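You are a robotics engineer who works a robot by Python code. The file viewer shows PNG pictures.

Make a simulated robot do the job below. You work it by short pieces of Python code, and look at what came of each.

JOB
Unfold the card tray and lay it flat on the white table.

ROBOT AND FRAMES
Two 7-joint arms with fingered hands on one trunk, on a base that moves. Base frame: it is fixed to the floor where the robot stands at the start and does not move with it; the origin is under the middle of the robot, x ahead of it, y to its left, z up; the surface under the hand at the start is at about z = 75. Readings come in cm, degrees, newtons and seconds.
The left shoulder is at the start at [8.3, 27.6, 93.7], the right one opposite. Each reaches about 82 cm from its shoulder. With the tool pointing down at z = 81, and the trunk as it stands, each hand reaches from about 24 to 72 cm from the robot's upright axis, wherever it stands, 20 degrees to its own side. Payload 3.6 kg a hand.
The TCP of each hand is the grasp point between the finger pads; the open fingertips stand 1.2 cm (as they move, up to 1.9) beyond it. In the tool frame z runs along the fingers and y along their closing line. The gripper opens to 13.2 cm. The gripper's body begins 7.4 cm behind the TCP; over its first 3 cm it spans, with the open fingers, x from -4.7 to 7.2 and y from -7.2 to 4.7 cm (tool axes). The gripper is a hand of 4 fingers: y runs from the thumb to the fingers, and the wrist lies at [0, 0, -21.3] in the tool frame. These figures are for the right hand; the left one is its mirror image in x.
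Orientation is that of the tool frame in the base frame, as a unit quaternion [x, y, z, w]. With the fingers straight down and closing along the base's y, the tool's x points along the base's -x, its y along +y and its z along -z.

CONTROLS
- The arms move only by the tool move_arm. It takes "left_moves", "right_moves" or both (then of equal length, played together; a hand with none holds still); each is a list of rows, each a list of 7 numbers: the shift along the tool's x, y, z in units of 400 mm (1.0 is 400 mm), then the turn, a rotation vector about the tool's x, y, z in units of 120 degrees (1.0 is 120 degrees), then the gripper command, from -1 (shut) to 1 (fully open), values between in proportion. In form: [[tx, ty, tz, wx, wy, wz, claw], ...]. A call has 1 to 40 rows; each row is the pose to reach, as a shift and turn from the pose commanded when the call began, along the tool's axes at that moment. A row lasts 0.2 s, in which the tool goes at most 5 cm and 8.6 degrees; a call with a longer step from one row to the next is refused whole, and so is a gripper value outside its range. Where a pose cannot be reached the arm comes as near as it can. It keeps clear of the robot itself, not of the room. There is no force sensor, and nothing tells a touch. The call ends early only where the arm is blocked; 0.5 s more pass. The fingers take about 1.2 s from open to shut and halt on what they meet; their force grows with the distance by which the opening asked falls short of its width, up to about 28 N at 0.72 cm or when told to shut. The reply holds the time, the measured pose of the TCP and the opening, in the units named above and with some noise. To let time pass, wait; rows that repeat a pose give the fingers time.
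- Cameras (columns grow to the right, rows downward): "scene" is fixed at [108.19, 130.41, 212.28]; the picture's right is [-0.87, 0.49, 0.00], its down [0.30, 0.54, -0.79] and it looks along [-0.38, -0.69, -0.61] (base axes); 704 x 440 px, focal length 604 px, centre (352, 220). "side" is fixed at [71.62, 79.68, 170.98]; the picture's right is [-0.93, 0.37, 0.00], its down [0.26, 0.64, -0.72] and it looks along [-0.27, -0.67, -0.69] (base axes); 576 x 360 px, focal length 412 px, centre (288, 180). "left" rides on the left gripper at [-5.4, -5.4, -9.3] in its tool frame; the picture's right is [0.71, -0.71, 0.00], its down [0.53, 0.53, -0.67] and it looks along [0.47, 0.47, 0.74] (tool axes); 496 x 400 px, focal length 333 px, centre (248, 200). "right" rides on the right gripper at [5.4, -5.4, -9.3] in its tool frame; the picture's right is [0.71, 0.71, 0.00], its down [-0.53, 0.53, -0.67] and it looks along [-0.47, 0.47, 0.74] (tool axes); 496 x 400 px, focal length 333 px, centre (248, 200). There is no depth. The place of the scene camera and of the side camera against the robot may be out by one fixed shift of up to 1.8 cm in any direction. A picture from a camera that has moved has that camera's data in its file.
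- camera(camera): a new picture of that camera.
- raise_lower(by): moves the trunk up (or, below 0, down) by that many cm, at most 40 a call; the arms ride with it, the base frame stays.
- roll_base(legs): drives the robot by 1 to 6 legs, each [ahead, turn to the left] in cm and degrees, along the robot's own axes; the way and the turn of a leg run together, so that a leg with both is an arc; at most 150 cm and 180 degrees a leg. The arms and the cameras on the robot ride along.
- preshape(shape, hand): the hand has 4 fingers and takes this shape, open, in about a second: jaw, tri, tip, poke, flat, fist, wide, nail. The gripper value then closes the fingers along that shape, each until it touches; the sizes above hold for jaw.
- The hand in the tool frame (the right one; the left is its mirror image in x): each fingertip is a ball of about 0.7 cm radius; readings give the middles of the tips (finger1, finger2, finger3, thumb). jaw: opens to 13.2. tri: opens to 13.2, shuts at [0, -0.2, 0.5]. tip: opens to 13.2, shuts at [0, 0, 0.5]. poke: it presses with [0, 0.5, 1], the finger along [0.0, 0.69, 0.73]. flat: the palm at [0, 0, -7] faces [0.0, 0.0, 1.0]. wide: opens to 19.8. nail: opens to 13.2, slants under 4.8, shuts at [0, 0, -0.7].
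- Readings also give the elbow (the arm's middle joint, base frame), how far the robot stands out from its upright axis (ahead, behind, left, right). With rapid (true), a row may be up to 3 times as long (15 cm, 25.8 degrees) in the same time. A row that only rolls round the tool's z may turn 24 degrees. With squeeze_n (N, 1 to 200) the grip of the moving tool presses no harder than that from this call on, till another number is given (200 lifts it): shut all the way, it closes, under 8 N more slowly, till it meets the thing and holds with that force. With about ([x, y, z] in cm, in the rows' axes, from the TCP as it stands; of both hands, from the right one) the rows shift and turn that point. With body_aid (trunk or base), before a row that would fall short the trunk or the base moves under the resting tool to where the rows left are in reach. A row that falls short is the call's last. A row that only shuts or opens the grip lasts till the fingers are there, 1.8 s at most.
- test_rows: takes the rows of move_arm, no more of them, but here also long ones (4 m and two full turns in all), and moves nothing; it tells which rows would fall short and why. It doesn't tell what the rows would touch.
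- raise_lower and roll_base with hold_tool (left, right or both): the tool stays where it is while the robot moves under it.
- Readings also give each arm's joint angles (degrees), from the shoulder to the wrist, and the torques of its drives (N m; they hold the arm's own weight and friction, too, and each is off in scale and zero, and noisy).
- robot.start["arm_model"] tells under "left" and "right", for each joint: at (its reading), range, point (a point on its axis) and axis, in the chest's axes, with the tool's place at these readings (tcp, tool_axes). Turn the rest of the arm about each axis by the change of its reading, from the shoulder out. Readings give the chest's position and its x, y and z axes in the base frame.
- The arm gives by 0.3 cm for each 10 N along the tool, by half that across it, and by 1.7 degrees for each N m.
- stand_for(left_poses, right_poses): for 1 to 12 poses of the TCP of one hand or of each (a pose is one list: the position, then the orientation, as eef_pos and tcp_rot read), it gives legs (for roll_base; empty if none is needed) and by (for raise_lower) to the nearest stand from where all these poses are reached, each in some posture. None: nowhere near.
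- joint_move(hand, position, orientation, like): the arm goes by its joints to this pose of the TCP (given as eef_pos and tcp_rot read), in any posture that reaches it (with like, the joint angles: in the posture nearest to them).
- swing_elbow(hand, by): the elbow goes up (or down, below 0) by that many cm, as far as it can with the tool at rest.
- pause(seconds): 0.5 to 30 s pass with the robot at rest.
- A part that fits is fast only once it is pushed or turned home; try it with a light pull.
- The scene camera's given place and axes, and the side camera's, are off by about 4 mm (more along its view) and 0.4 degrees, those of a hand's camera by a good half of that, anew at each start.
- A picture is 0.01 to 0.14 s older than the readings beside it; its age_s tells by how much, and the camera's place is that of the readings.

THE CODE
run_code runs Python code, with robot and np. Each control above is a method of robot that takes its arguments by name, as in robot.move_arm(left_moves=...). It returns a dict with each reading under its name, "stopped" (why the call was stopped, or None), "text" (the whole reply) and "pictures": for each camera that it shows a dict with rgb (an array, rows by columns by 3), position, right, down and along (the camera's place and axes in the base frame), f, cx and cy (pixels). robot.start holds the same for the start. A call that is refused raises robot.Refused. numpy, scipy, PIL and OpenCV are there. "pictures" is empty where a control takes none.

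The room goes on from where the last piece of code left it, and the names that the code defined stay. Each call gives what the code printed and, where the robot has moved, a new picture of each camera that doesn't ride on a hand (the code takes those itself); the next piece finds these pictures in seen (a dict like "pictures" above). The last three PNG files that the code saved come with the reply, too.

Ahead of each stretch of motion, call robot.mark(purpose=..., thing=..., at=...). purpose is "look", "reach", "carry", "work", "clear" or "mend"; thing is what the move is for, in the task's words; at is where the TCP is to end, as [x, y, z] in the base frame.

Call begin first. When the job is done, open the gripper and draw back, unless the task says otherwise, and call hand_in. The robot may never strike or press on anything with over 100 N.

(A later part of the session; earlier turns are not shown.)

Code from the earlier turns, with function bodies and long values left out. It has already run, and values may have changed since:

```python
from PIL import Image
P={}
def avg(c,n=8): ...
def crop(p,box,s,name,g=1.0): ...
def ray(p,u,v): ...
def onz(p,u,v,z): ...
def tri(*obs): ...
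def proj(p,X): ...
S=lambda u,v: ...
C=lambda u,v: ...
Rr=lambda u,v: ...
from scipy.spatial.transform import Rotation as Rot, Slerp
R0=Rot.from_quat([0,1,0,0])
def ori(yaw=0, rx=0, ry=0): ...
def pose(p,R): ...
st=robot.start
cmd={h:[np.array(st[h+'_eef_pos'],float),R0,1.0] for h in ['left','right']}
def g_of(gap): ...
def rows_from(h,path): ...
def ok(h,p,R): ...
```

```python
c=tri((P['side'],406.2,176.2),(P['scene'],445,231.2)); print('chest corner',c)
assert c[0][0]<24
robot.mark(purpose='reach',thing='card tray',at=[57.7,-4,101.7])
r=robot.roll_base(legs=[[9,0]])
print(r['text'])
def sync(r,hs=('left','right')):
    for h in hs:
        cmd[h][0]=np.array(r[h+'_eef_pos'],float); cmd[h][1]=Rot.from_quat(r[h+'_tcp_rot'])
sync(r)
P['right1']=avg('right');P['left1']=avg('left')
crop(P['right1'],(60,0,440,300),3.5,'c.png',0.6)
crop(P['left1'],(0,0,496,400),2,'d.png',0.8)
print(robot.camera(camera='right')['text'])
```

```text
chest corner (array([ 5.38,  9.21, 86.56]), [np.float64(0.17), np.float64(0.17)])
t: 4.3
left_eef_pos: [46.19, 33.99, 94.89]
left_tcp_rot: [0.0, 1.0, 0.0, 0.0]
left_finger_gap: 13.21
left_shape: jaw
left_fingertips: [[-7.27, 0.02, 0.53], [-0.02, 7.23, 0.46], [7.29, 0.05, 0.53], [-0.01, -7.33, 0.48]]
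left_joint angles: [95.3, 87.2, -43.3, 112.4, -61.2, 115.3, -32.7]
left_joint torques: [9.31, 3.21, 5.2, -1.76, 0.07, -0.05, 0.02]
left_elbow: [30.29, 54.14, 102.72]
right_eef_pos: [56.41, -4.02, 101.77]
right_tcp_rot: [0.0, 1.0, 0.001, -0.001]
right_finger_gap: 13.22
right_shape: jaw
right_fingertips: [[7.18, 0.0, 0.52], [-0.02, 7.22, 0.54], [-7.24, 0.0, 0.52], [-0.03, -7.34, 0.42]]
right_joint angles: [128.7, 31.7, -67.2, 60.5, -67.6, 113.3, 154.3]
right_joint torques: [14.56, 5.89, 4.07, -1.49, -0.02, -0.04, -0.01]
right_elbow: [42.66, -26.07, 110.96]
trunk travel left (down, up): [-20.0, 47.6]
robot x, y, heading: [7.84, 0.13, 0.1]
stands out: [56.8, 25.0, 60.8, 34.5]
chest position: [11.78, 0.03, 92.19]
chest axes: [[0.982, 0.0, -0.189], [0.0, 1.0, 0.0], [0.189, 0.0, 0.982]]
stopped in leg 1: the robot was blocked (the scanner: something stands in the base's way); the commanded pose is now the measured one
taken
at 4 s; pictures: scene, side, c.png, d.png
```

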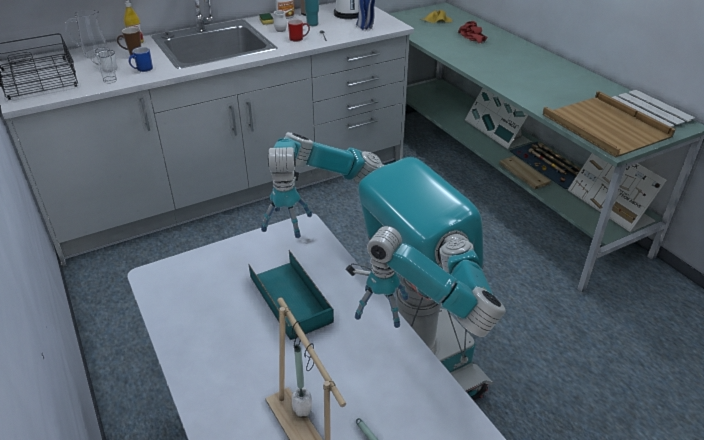

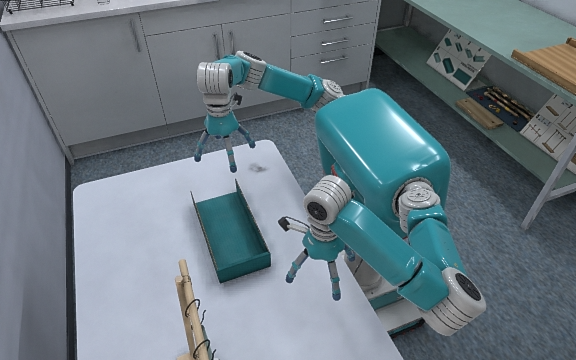

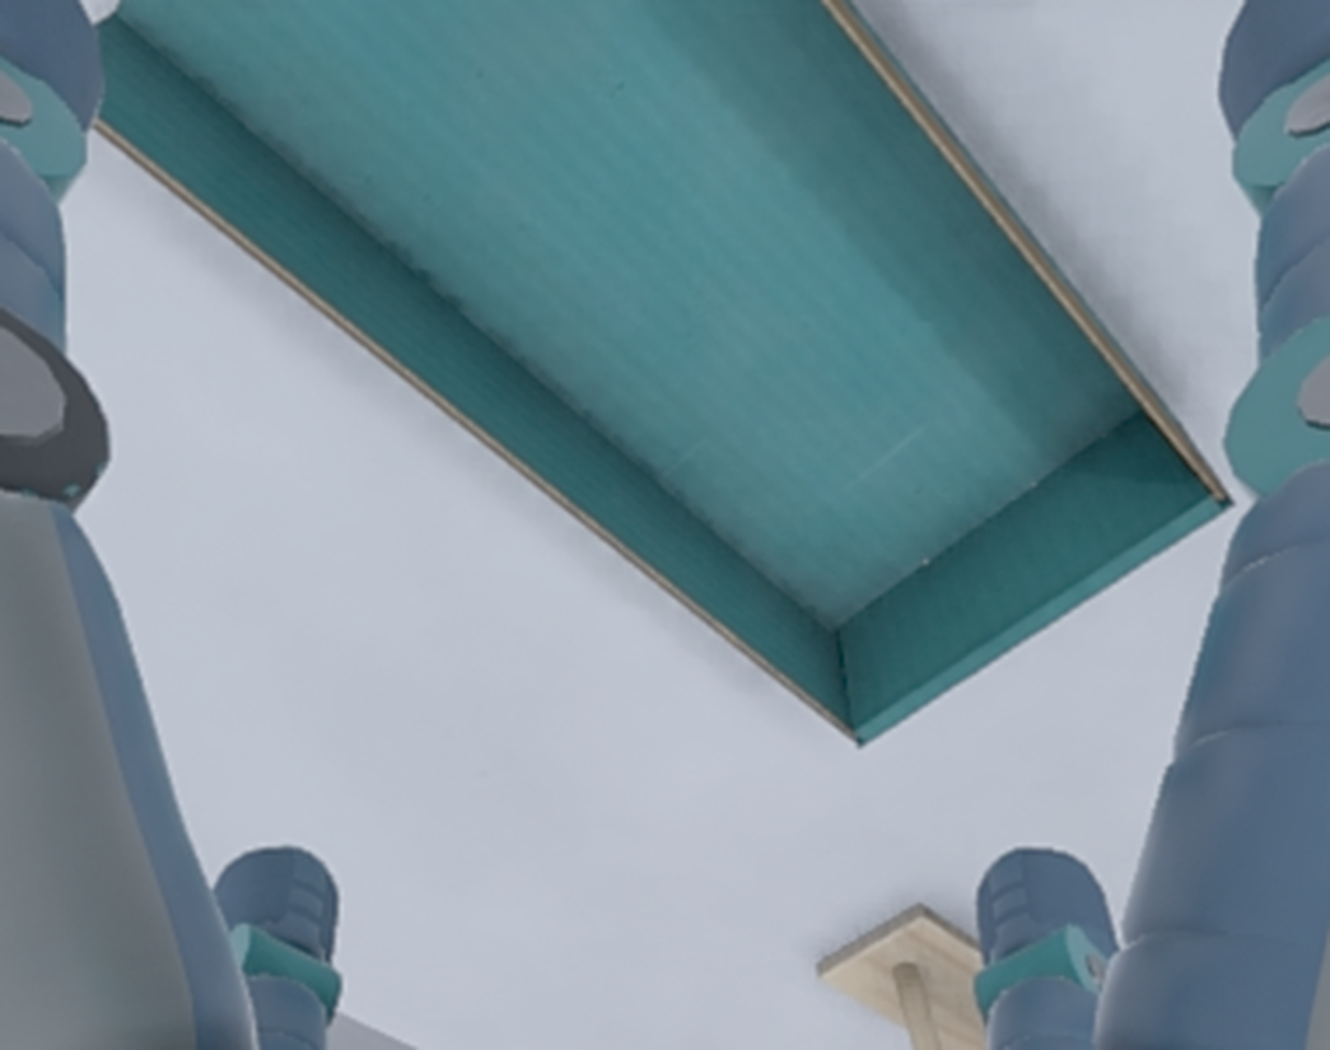

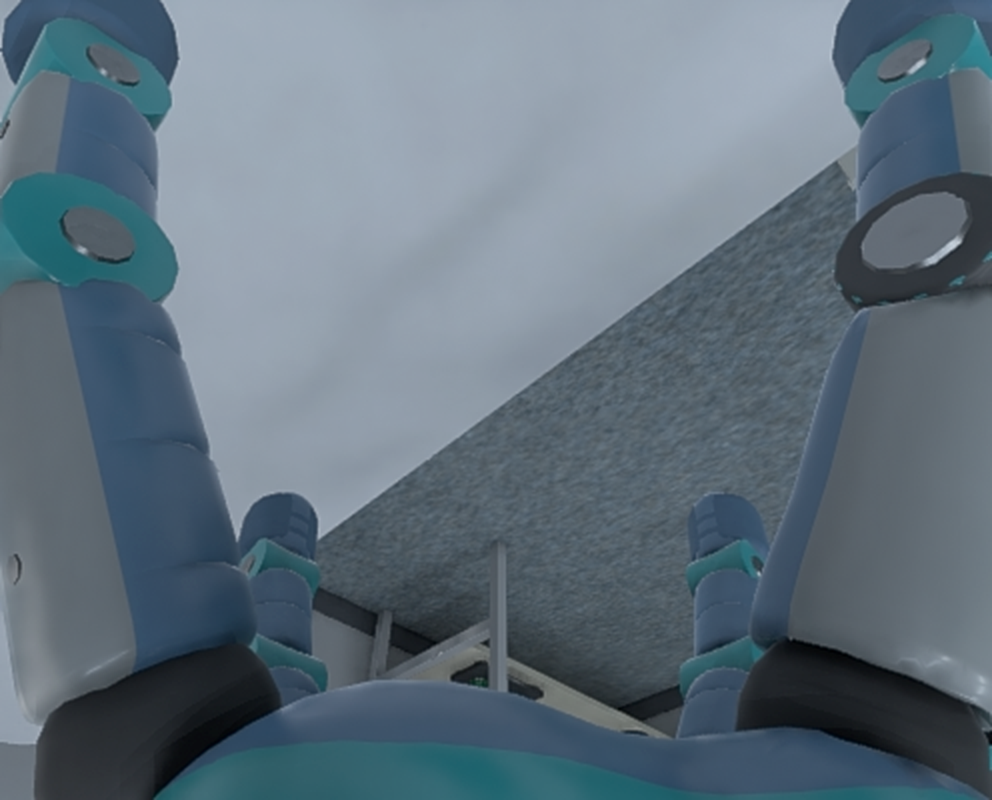

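```python
from scipy.interpolate import PchipInterpolator, CubicSpline
def make_path(h,wps,n=None,v=3.0,w=7.0,ease=True):
    """wps: list of (pos,R,g). smooth path through them from the commanded pose"""
    pts=[tuple(cmd[h])]+[(np.array(p,float),R,g) for p,R,g in wps]
    d=[max(np.linalg.norm(b[0]-a[0])/v,(a[1].inv()*b[1]).magnitude()*57.3/w,abs(b[2]-a[2])/0.35,1e-3) for a,b in zip(pts,pts[1:])]
    s=np.r_[0,np.cumsum(d)]
    if n is None: return int(np.ceil(s[-1]*(1.25 if ease else 1)))+(1 if ease else 0)
    fp=PchipInterpolator(s,np.array([p[0] for p in pts])); fr=Slerp(s,Rot.concatenate([p[1] for p in pts]))
    t=np.arange(1,n+1)/n
    if ease:
        a=0.2; vm=1/(1-a)
        t=np.where(t<a,vm*t*t/(2*a),np.where(t>1-a,1-vm*(1-t)**2/(2*a),vm*(t-a/2)))
    u=np.clip(t*s[-1],0,s[-1])
    return [(fp(x),fr(x),float(np.interp(x,s,[p[2] for p in pts]))) for x in u]
last={}
def show(r,hs=('left','right')):
    for h in hs:
        p=np.array(r[h+'_eef_pos']);R=Rot.from_quat(r[h+'_tcp_rot'])
        print(h,'pos',p,'err',(p-cmd[h][0]).round(2),'rot err',(R*cmd[h][1].inv()).as_rotvec(degrees=True).round(1),'gap',r[h+'_finger_gap'])
        print('   tips',(p+R.apply(r[h+'_fingertips'])).round(2).tolist())
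        print('   q',r[h+'_joint angles'],'tau',r[h+'_joint torques'],'elbow',r[h+'_elbow'])
    print('t',r['t'],'stopped:',r['stopped'])
def play(paths,test=True,quiet=False,**kw):
    global last
    a={h+'_moves':rows_from(h,p) for h,p in paths.items()}
    if test:
        t=robot.test_rows(**a)['text']
        if 'fall short' in t: print(t); raise RuntimeError('short')
    r=robot.move_arm(**a,**kw); last=r
    for h,p in paths.items(): cmd[h]=[np.array(p[-1][0]),p[-1][1],p[-1][2]]
    if not quiet: show(r,list(paths))
    if r['stopped'] or 'commanded pose is now' in r['text']:
        print(r['text'][-400:]); sync(r,list(paths))
    return r
def go(left=None,right=None,v=3.0,w=7.0,n=None,ease=True,**kw):
    W={h:x for h,x in (('left',left),('right',right)) if x}
    n=n or max(make_path(h,x,None,v,w,ease) for h,x in W.items())
    return play({h:make_path(h,x,n,v,w,ease) for h,x in W.items()},**kw)
R1=lambda u,v:(P['right1'],60+u/3.5,v/3.5)
print(tri(Rr(906,438),R1(1233,504)),tri(Rr(368,792),R1(860,747)),tri(Rr(483,494),R1(926,562)))
robot.mark(purpose='reach',thing='card tray',at=[59.2,3,78.5])
r=go(right=[((59.2,2,87),ori(45),g_of(11)),((59.2,3,78.5),ori(45),g_of(11))])
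P['r2']=avg('right')
crop(P['r2'],(0,0,496,400),2.5,'c.png',0.6)
```

```text
(array([52.39, 17.2 , 80.15]), [np.float64(0.05), np.float64(0.05)]) (array([66.64, 16.53, 81.06]), [np.float64(0.03), np.float64(0.03)]) (array([61.95, 15.83, 75.03]), [np.float64(0.02), np.float64(0.02)])
right pos [59.2   2.9  78.69] err [ 0.   -0.1   0.19] rot err [-0.1  0.2 -0.2] gap 10.98
   tips [[54.83, -1.43, 78.11], [54.88, 7.17, 78.03], [63.62, 7.28, 78.06], [63.62, -1.5, 78.1]]
   q [114.0, 21.4, -82.8, 67.7, -74.1, 86.9, 114.2] tau [15.83, 6.82, 5.11, -1.74, 0.02, 0.02, 0.04] elbow [46.12, -23.28, 100.89]
t 7.9 stopped: None
at 8 s; pictures: scene, side, c.png
```

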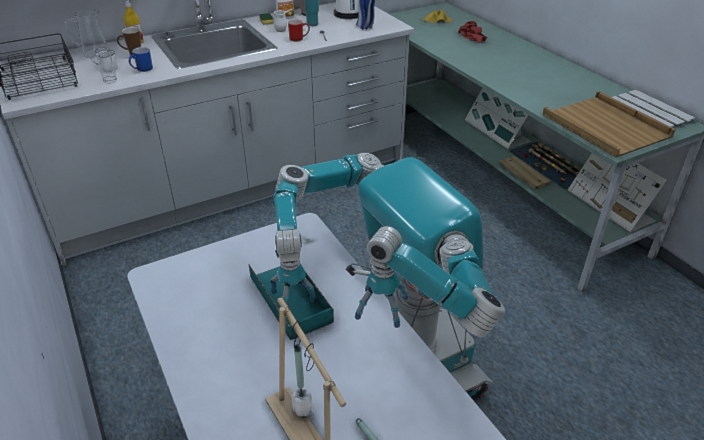

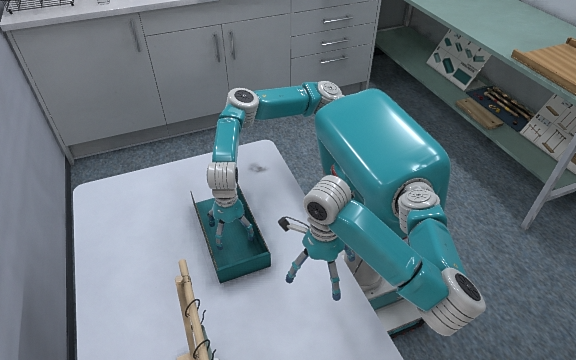

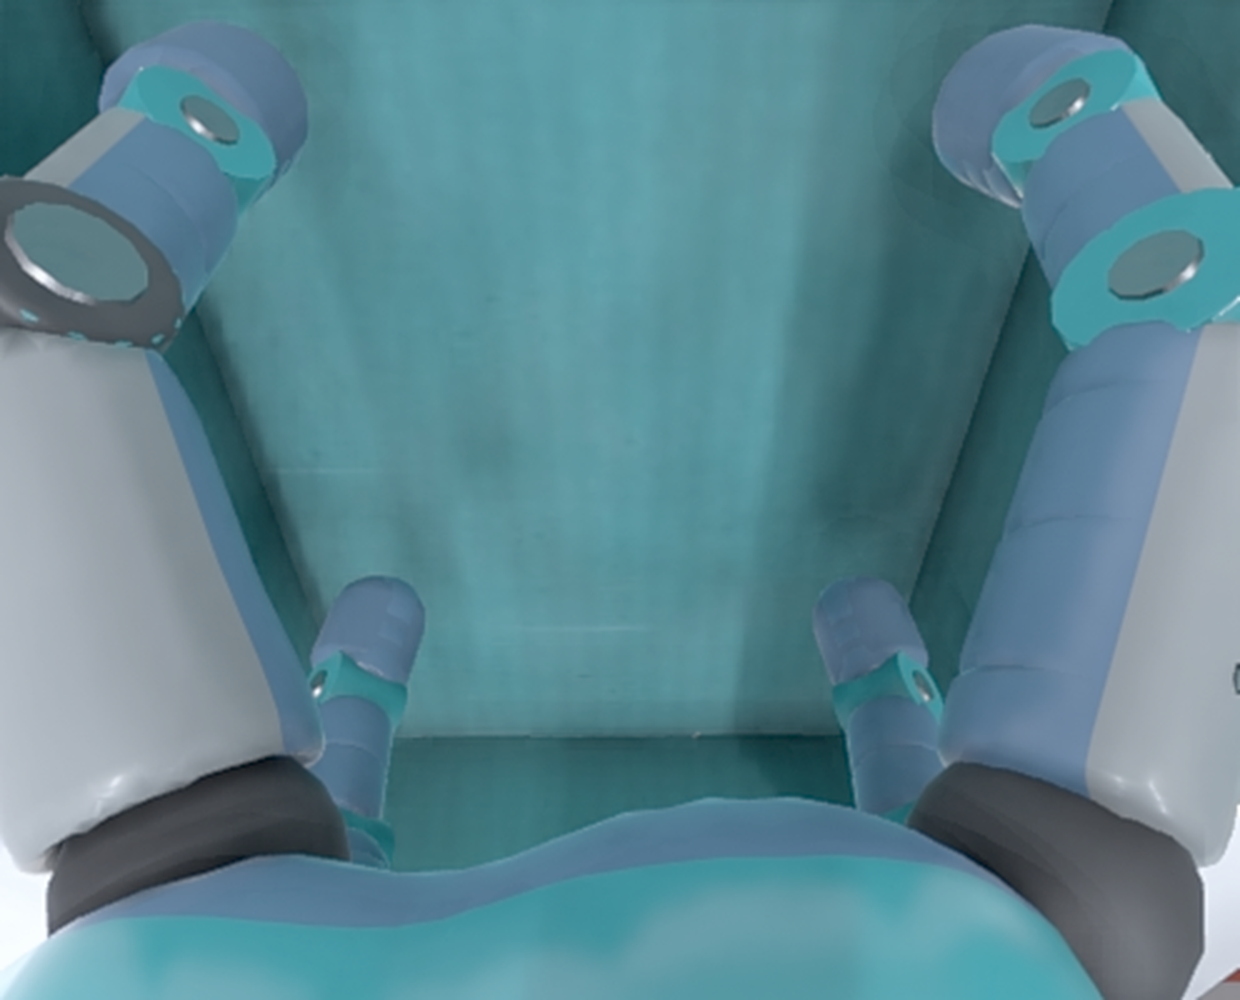

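```python
p=P['r2']=avg('right',16)
a=p['rgb'][275:315,150:345].astype(float)
a=np.clip((a-a.min())/(np.percentile(a,99.8)-a.min()),0,1)*255
Image.fromarray(a.astype(np.uint8)).resize((195*9,40*12),Image.BICUBIC).save('a.png')
print(p['position'])
for u in [175,198,240,279,300,325]:
    print(u,p['rgb'][289:299,u].tolist())
```

```text
[59.26 -4.57 88.1 ]
175 [[41, 85, 92], [39, 81, 88], [37, 76, 84], [40, 77, 85], [39, 75, 81], [27, 60, 66], [15, 45, 50], [17, 46, 51], [17, 45, 50], [18, 47, 52]]
198 [[43, 89, 98], [42, 86, 95], [41, 83, 91], [45, 85, 93], [42, 80, 87], [24, 59, 65], [16, 48, 53], [20, 53, 57], [20, 53, 58], [20, 55, 59]]
240 [[34, 78, 86], [33, 74, 81], [28, 66, 74], [29, 64, 71], [26, 59, 65], [21, 50, 55], [9, 35, 39], [12, 38, 41], [13, 39, 43], [14, 42, 45]]
279 [[35, 77, 85], [34, 73, 81], [33, 70, 77], [42, 74, 81], [53, 80, 87], [21, 45, 50], [9, 34, 38], [14, 41, 45], [13, 42, 46], [14, 43, 48]]
300 [[21, 48, 52], [19, 44, 49], [17, 40, 45], [18, 40, 44], [10, 31, 35], [3, 22, 25], [2, 20, 23], [5, 24, 27], [5, 25, 28], [5, 27, 30]]
325 [[17, 40, 45], [15, 37, 41], [13, 34, 38], [13, 32, 36], [13, 30, 34], [3, 19, 22], [1, 16, 19], [3, 18, 21], [3, 21, 23], [4, 22, 25]]
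at 8 s; pictures: a.png
```

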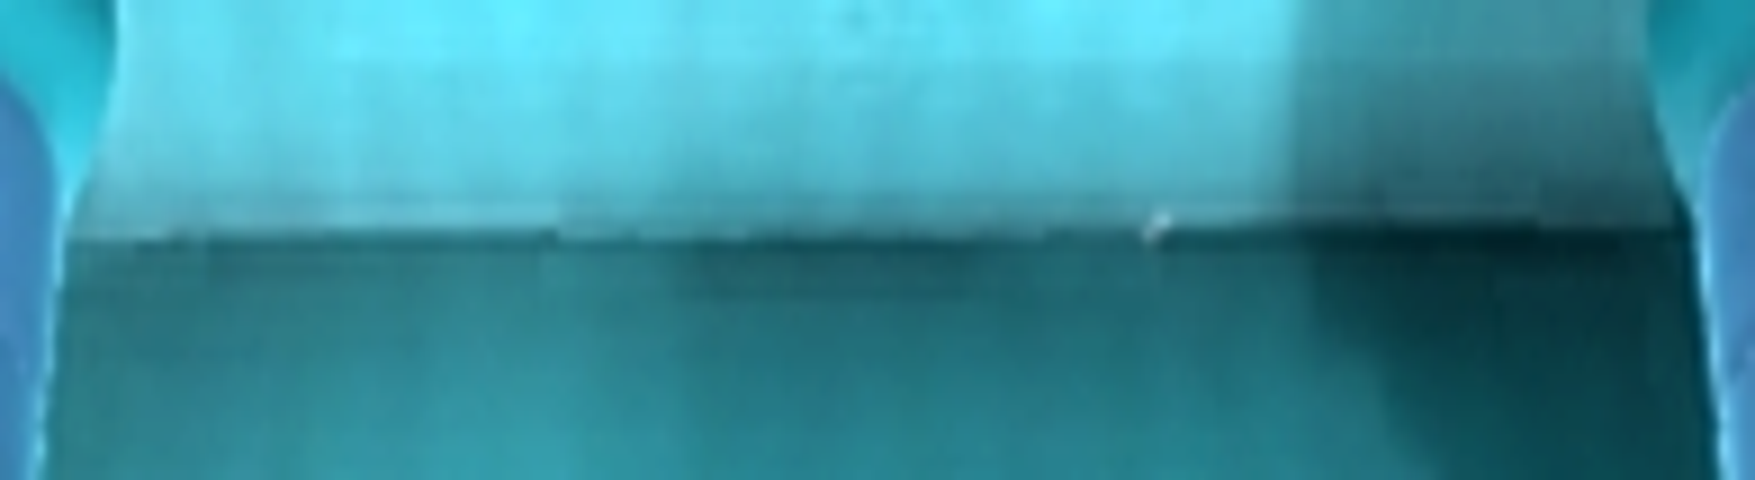

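```python
R2=lambda u,v:(P['r2'],u/2.5,v/2.5)
print('dot',tri(R2(696.5,735.5),R1(1033,485)),'scratch end',tri(R2(650,629),R1(926,428),Rr(470,290)))
print('dot2',tri(R2(530,737),R1(926,562),Rr(483,494)))
for z in [75.0,75.3]:
    print(z,[onz(*R2(*uv),z).round(2).tolist() for uv in [(200,315),(315,600),(1025,255),(912,590),(400,738),(830,734)]])
print([onz(*R1(*uv),80.8).round(2).tolist() for uv in [(100,125),(855,738),(835,5),(1220,497),(857,732),(1215,497)]])
```

```text
dot (array([57.16, 15.52, 75.48]), [np.float64(0.04), np.float64(0.04)]) scratch end (array([58.46, 11.28, 75.05]), [np.float64(0.1), np.float64(0.14), np.float64(0.2)])
dot2 (array([61.73, 15.5 , 75.5 ]), [np.float64(0.05), np.float64(0.08), np.float64(0.03)])
75.0 [[66.6, 2.82, 75.0], [66.44, 10.38, 75.0], [52.42, 1.73, 75.0], [52.36, 10.1, 75.0], [65.48, 16.31, 75.0], [53.26, 16.19, 75.0]]
75.3 [[66.43, 2.65, 75.3], [66.27, 10.04, 75.3], [52.58, 1.59, 75.3], [52.51, 9.77, 75.3], [65.33, 15.83, 75.3], [53.4, 15.72, 75.3]]
[[66.67, -12.76, 80.8], [66.63, 16.31, 80.8], [52.49, -2.16, 80.8], [52.53, 16.2, 80.8], [66.4, 16.13, 80.8], [52.64, 16.09, 80.8]]
at 8 s; pictures: none, as the robot has not moved
```

```python
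robot.mark(purpose='work',thing='card tray',at=[59.45,1.5,79])
r=go(right=[((59.45,1.5,79),ori(80),g_of(10.6)),((59.45,1.5,79),ori(90),g_of(12.0))],w=6)
def look(box=(170,160,300,310),hands=('right',)):
    global P
    P['s']=avg('side',4); crop(P['s'],box,6,'a.png',0.65)
    for h,n in zip(hands,['b.png','c.png']):
        P[h[0]]=avg(h,4); crop(P[h[0]],(0,0,496,400),2,n,0.65)
look()
```

```text
right pos [59.43  1.4  79.25] err [-0.02 -0.1   0.25] rot err [0.2 0.1 0. ] gap 11.93
   tips [[59.4, -5.29, 78.76], [52.82, 1.36, 78.73], [59.43, 8.1, 78.83], [66.04, 1.49, 78.74]]
   q [112.1, 24.0, -79.6, 70.1, -76.6, 88.9, 69.4] tau [15.36, 5.9, 5.31, -1.84, -0.01, -0.05, -0.04] elbow [46.59, -24.51, 100.44]
t 10.6 stopped: None
at 11 s; pictures: scene, side, a.png, b.png
```

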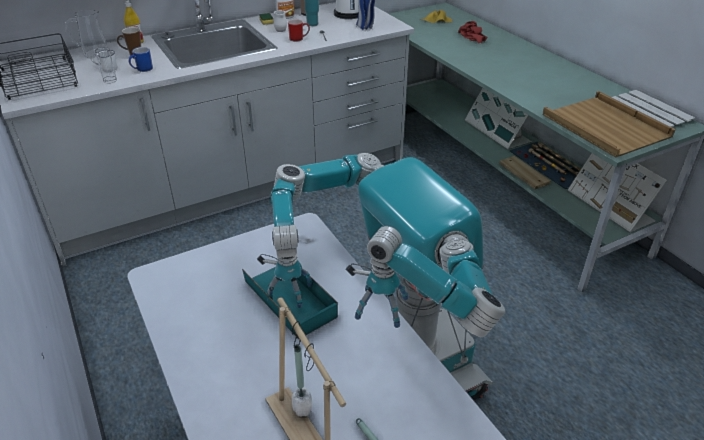

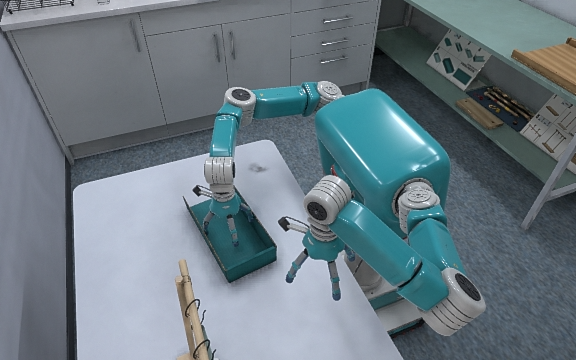

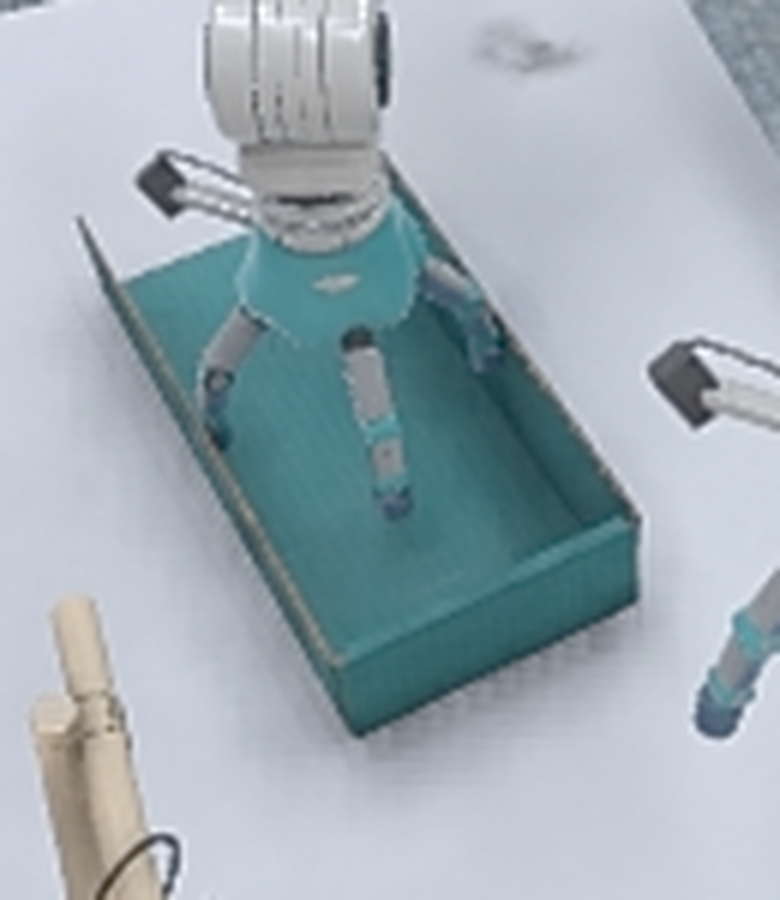

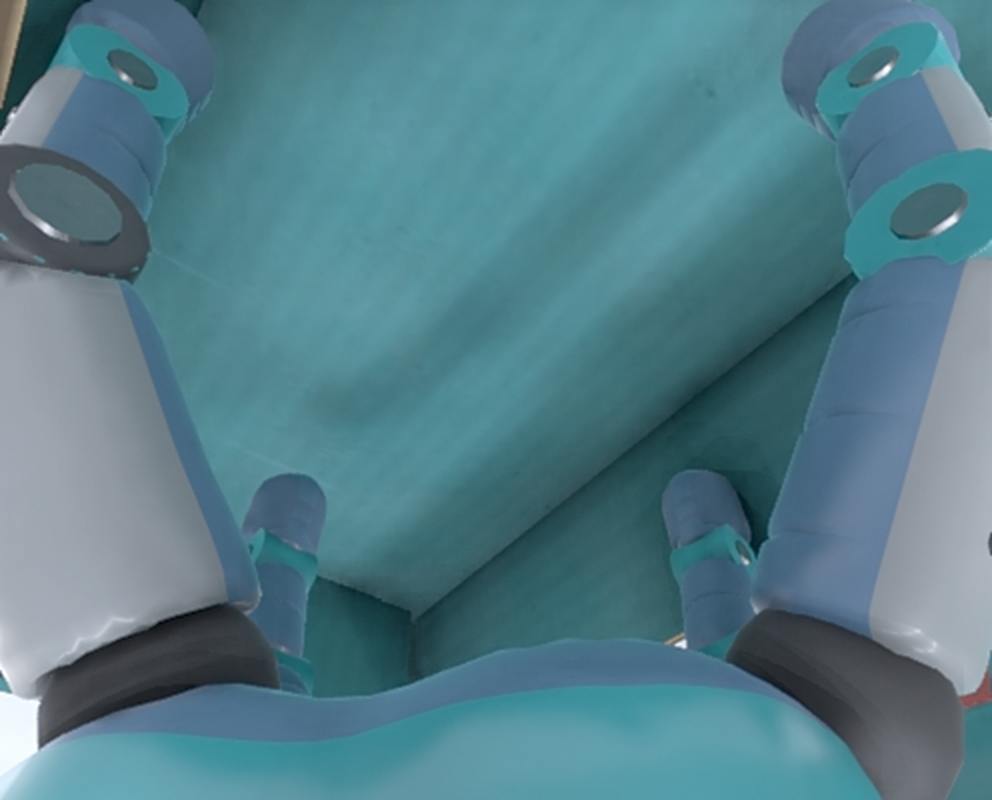

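```python
r=go(right=[((59.45,1.5,79),ori(90),1.0)],n=5)
look()
```

```text
right pos [59.34  1.36 79.16] err [-0.11 -0.14  0.16] rot err [-0.2 -0.2 -0.2] gap 12.8
   tips [[59.33, -5.81, 78.65], [52.45, 1.36, 78.41], [59.36, 8.51, 78.61], [65.88, 1.31, 78.46]]
   q [112.3, 23.9, -79.8, 70.2, -76.8, 89.1, 69.7] tau [14.84, 5.41, 4.6, -0.9, 0.26, 0.19, 0.01] elbow [46.66, -24.49, 100.61]
t 13.0 stopped: None
at 13 s; pictures: scene, side, a.png, b.png
```

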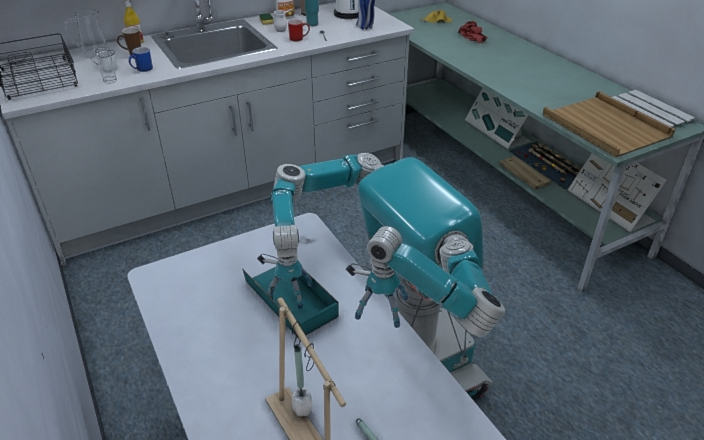

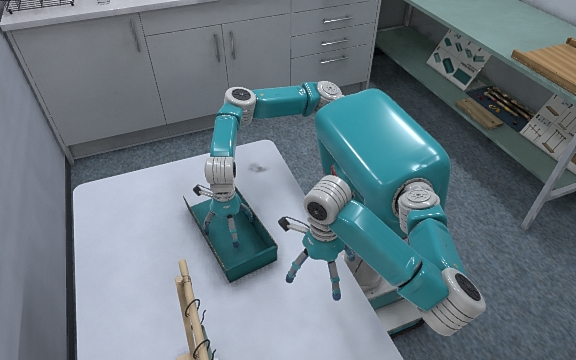

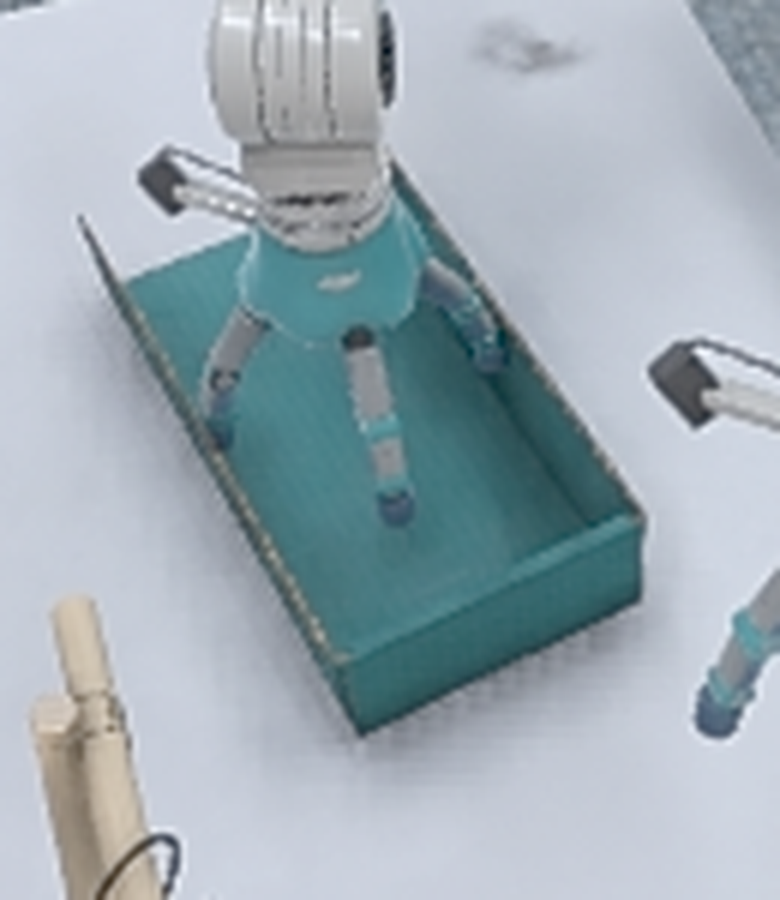

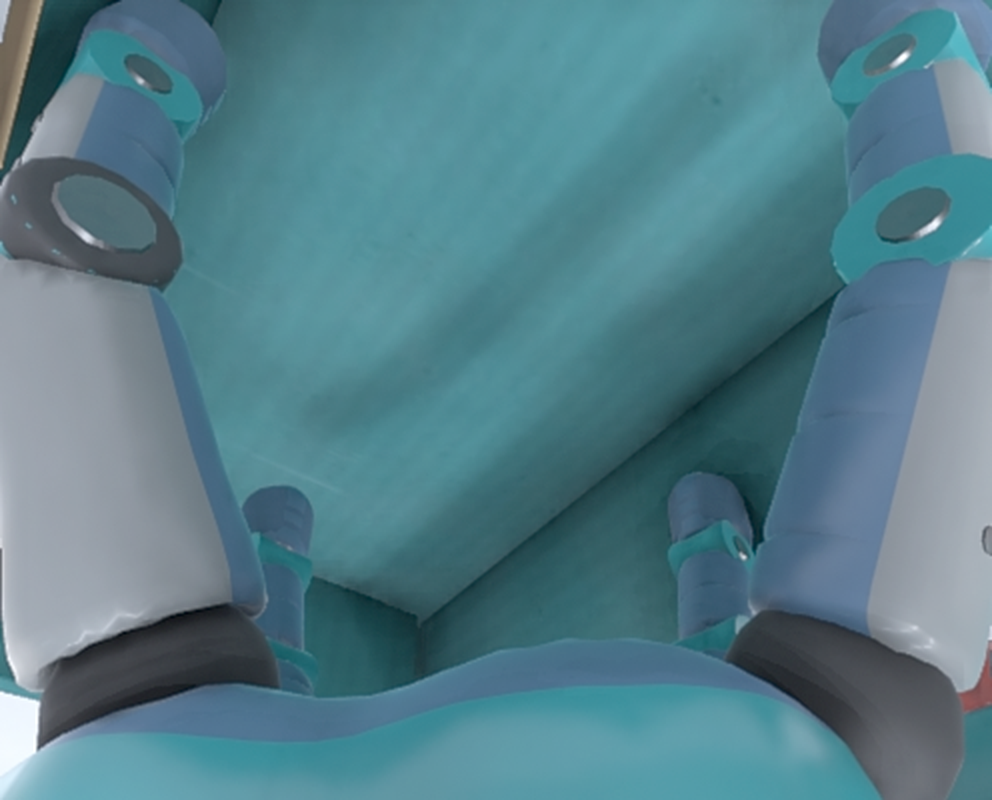

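```python
P['s']=avg('side',12); P['c']=avg('scene',12); P['r']=avg('right',12)
crop(P['s'],(210,230,290,290),14,'a.png',0.6)
crop(P['c'],(285,290,350,345),16,'b.png',0.6)
crop(P['r'],(140,260,260,350),10,'c.png',0.5)
print(last['right_fingertips'])
```

```text
[[7.17, -0.01, 0.54], [0.02, 6.89, 0.72], [-7.15, 0.0, 0.52], [0.03, -6.54, 0.73]]
at 13 s; pictures: a.png, b.png, c.png
```

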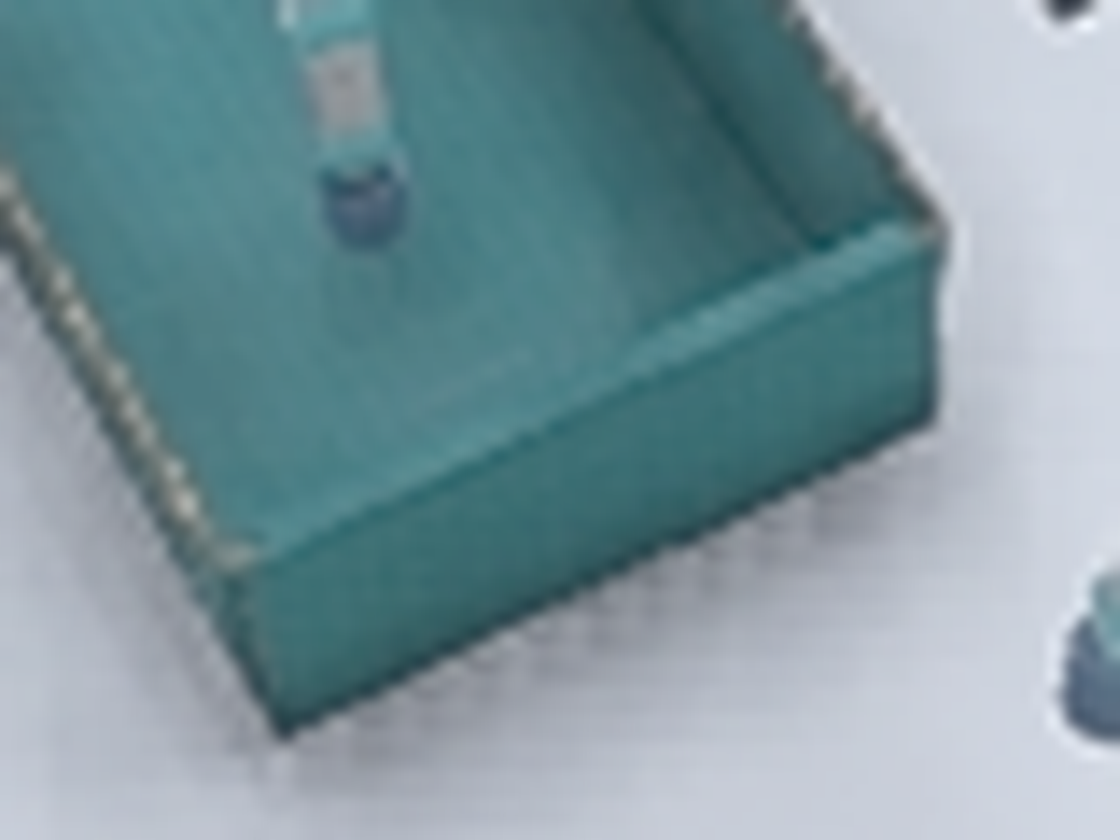

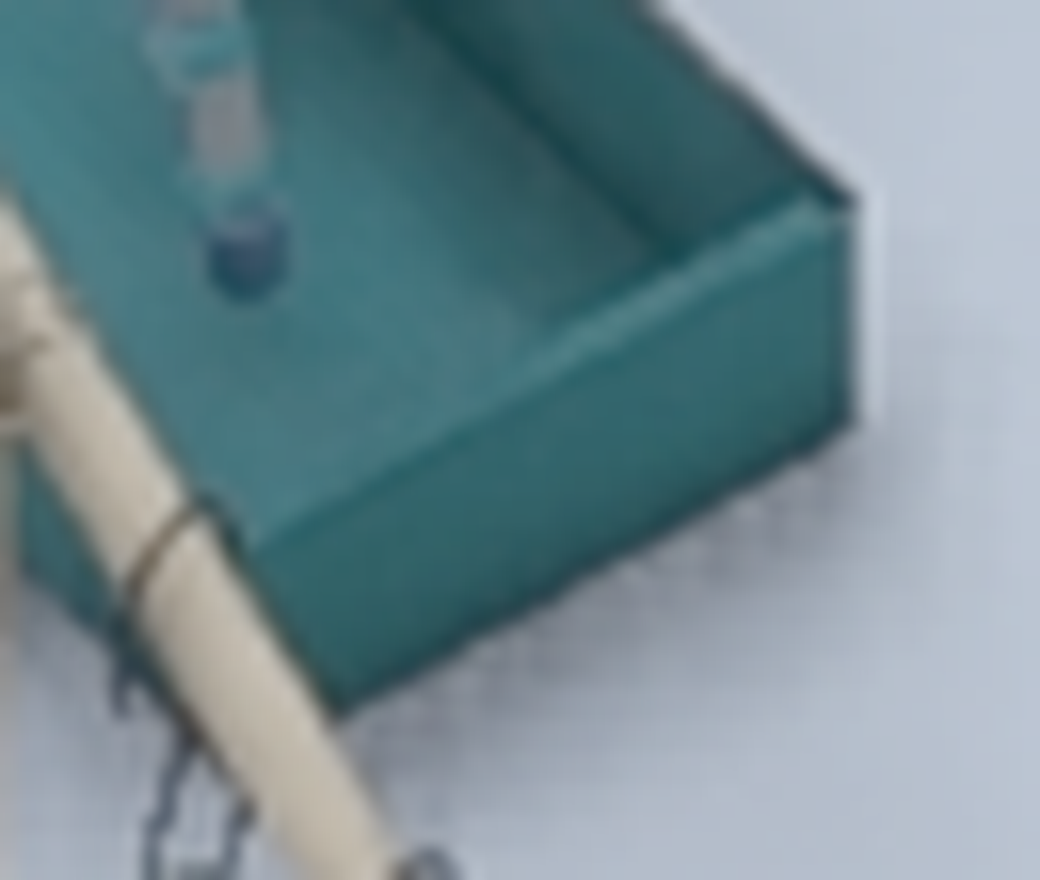

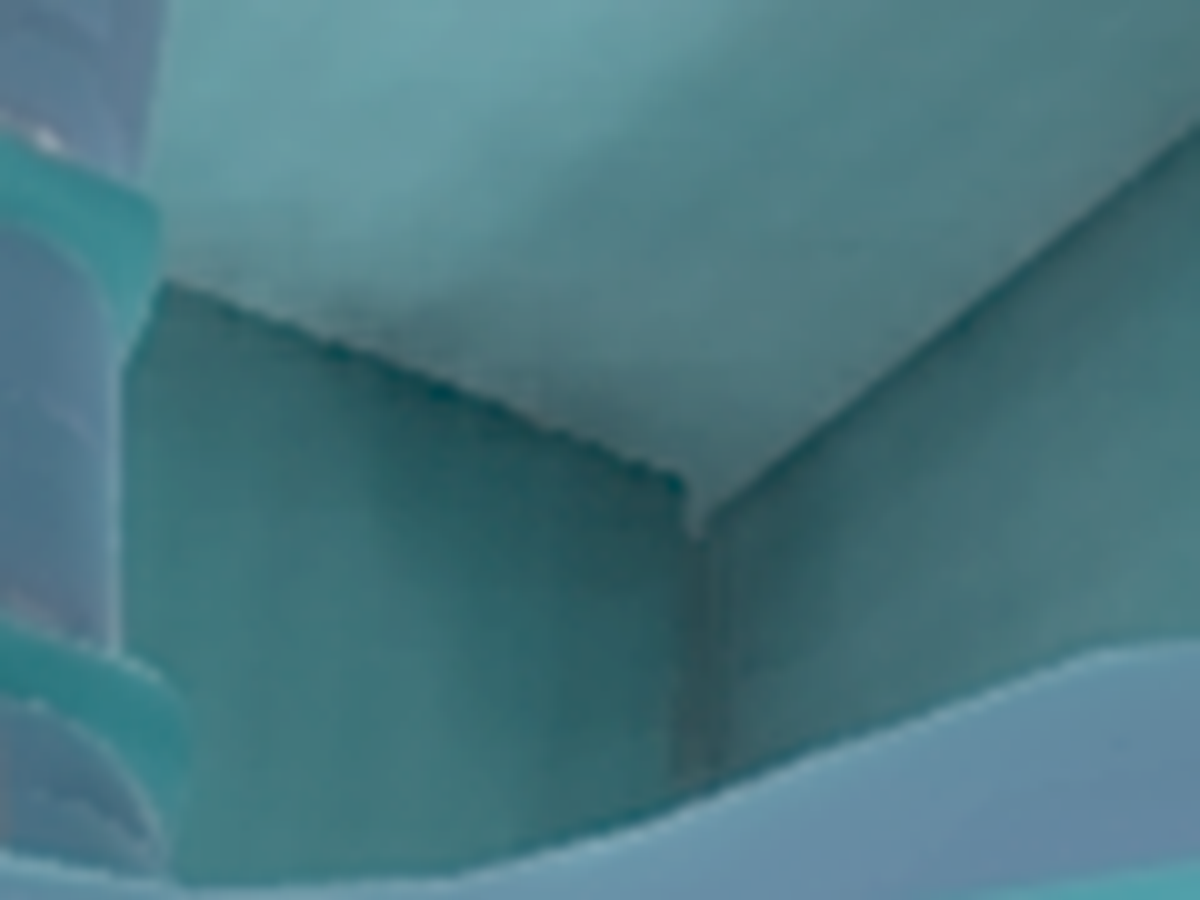

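```python
S=lambda u,v:(P['s'],210+u/14,230+v/14)
S0=lambda u,v:(P['side'],170+u/7,160+v/7)
a,b=onz(*S(283,742),75),onz(*S(938,422),75)
a0,b0=onz(*S0(354,862),75),onz(*S0(706,742),75)
print(a,b,np.degrees(np.arctan2(*(a-b)[[1,0]])),(a+b)/2,'before',(a0+b0)/2,np.degrees(np.arctan2(*(a0-b0)[[1,0]])))
mid=(a+b)/2-(a0+b0)/2+np.array([59.45,16.8,75]); print('outer wall foot middle',mid)
robot.mark(purpose='reach',thing='card tray end wall',at=[56.9,16.2,83.5])
r=robot.preshape(shape='tip',hand='left'); cmd['left'][2]=1.0
print(r['left_fingertips'])
r=go(left=[((54,21,89),ori(8),g_of(6)),((56.9,16.2,83.5),ori(10),g_of(5))])
look(hands=('left',))
```

```text
[63.33578949 17.53823483 75.        ] [49.11954459 15.31723764 75.        ] 8.879513991359467 [56.22766704 16.42773623 75.        ] before [58.56483751 16.5650231  75.        ] 0.4452851749677733
outer wall foot middle [57.11282953 16.66271313 75.        ]
[[-9.35, 0.02, -0.73], [-0.02, 7.23, 0.46], [9.48, 0.0, -0.82], [-0.01, -7.33, 0.48]]
left pos [56.68 16.12 83.71] err [-0.22 -0.08  0.21] rot err [-0.   0.1 -0.4] gap 4.99
   tips [[66.12, 17.72, 84.69], [56.18, 19.15, 83.16], [47.23, 14.43, 84.64], [57.21, 13.0, 83.22]]
   q [103.4, 54.5, -67.8, 98.0, -76.9, 97.8, -12.7] tau [14.32, 4.49, 6.53, -0.68, 0.09, -0.02, -0.05] elbow [43.06, 41.52, 100.68]
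t 17.6 stopped: None
at 18 s; pictures: scene, side, a.png, b.png
```

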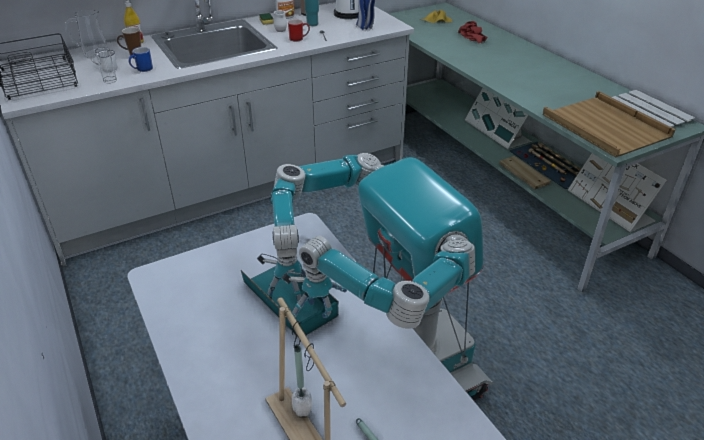

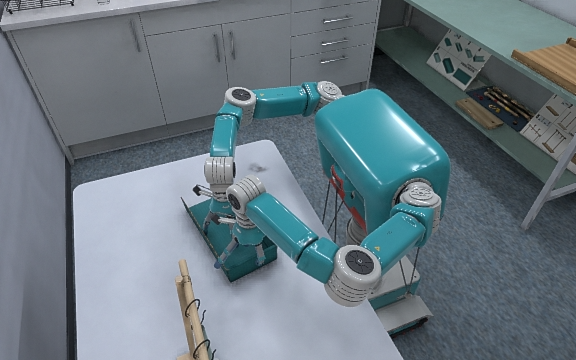

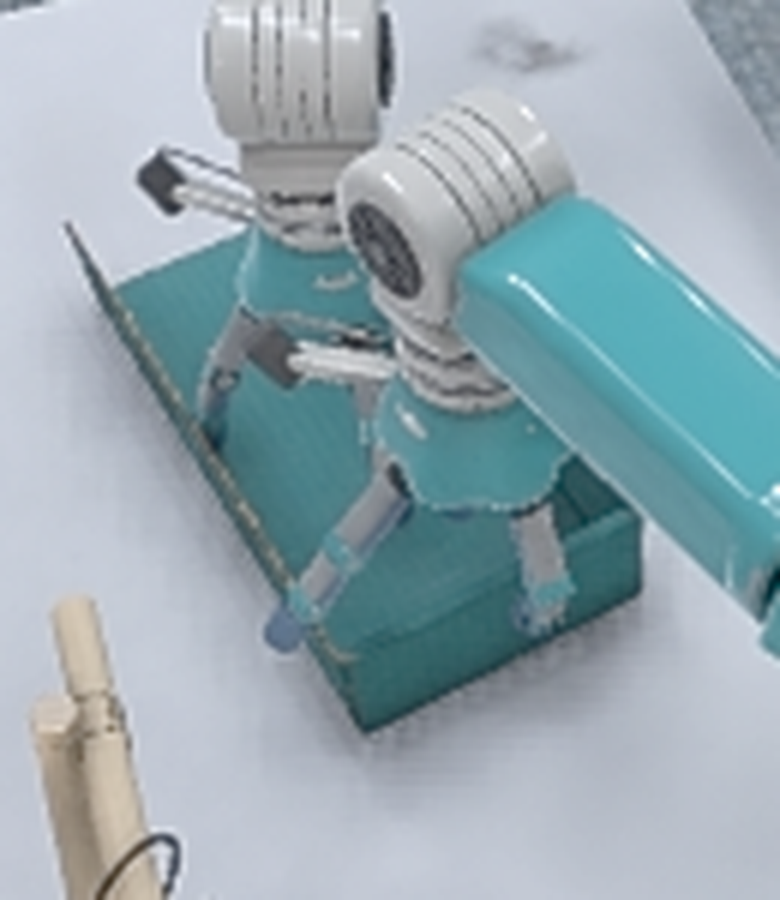

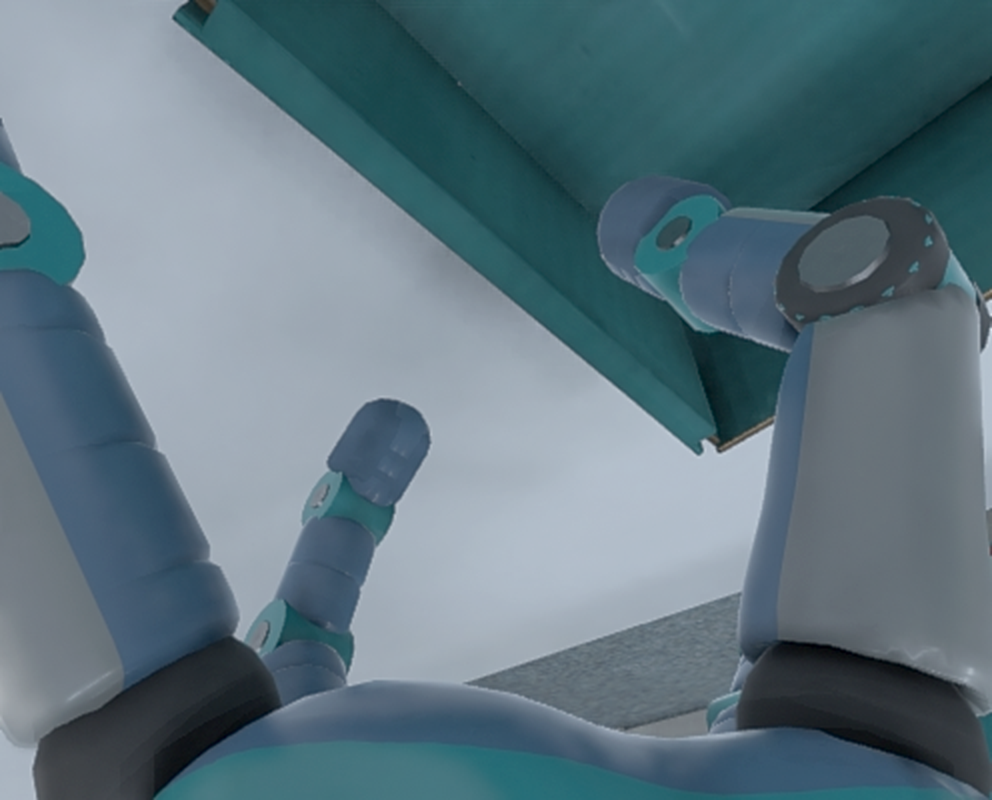

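```python
show(last,['right']); print(last['right_fingertips'])
P['l']=P['l_spread']=avg('left',12); P['r']=P['r_spread']=avg('right',12)
crop(P['l'],(75,0,255,110),7,'a.png',0.5)
crop(P['l'],(300,140,420,240),10,'b.png',0.5)
crop(P['r'],(0,0,496,400),2,'c.png',0.6)
```

```text
right pos [59.37  1.35 79.2 ] err [-0.08 -0.15  0.2 ] rot err [-0.2 -0.1 -0.2] gap 13.03
   tips [[59.36, -5.82, 78.69], [52.61, 1.43, 78.32], [59.39, 8.5, 78.65], [66.3, 1.29, 78.53]]
   q [112.4, 23.8, -79.7, 69.9, -76.7, 89.3, 69.5] tau [14.44, 5.31, 4.35, -1.15, 0.25, 0.07, -0.09] elbow [46.75, -24.74, 100.39]
t 17.6 stopped: None
[[7.17, -0.01, 0.54], [-0.06, 6.76, 0.87], [-7.15, 0.0, 0.52], [0.04, -6.93, 0.68]]
at 18 s; pictures: a.png, b.png, c.png
```

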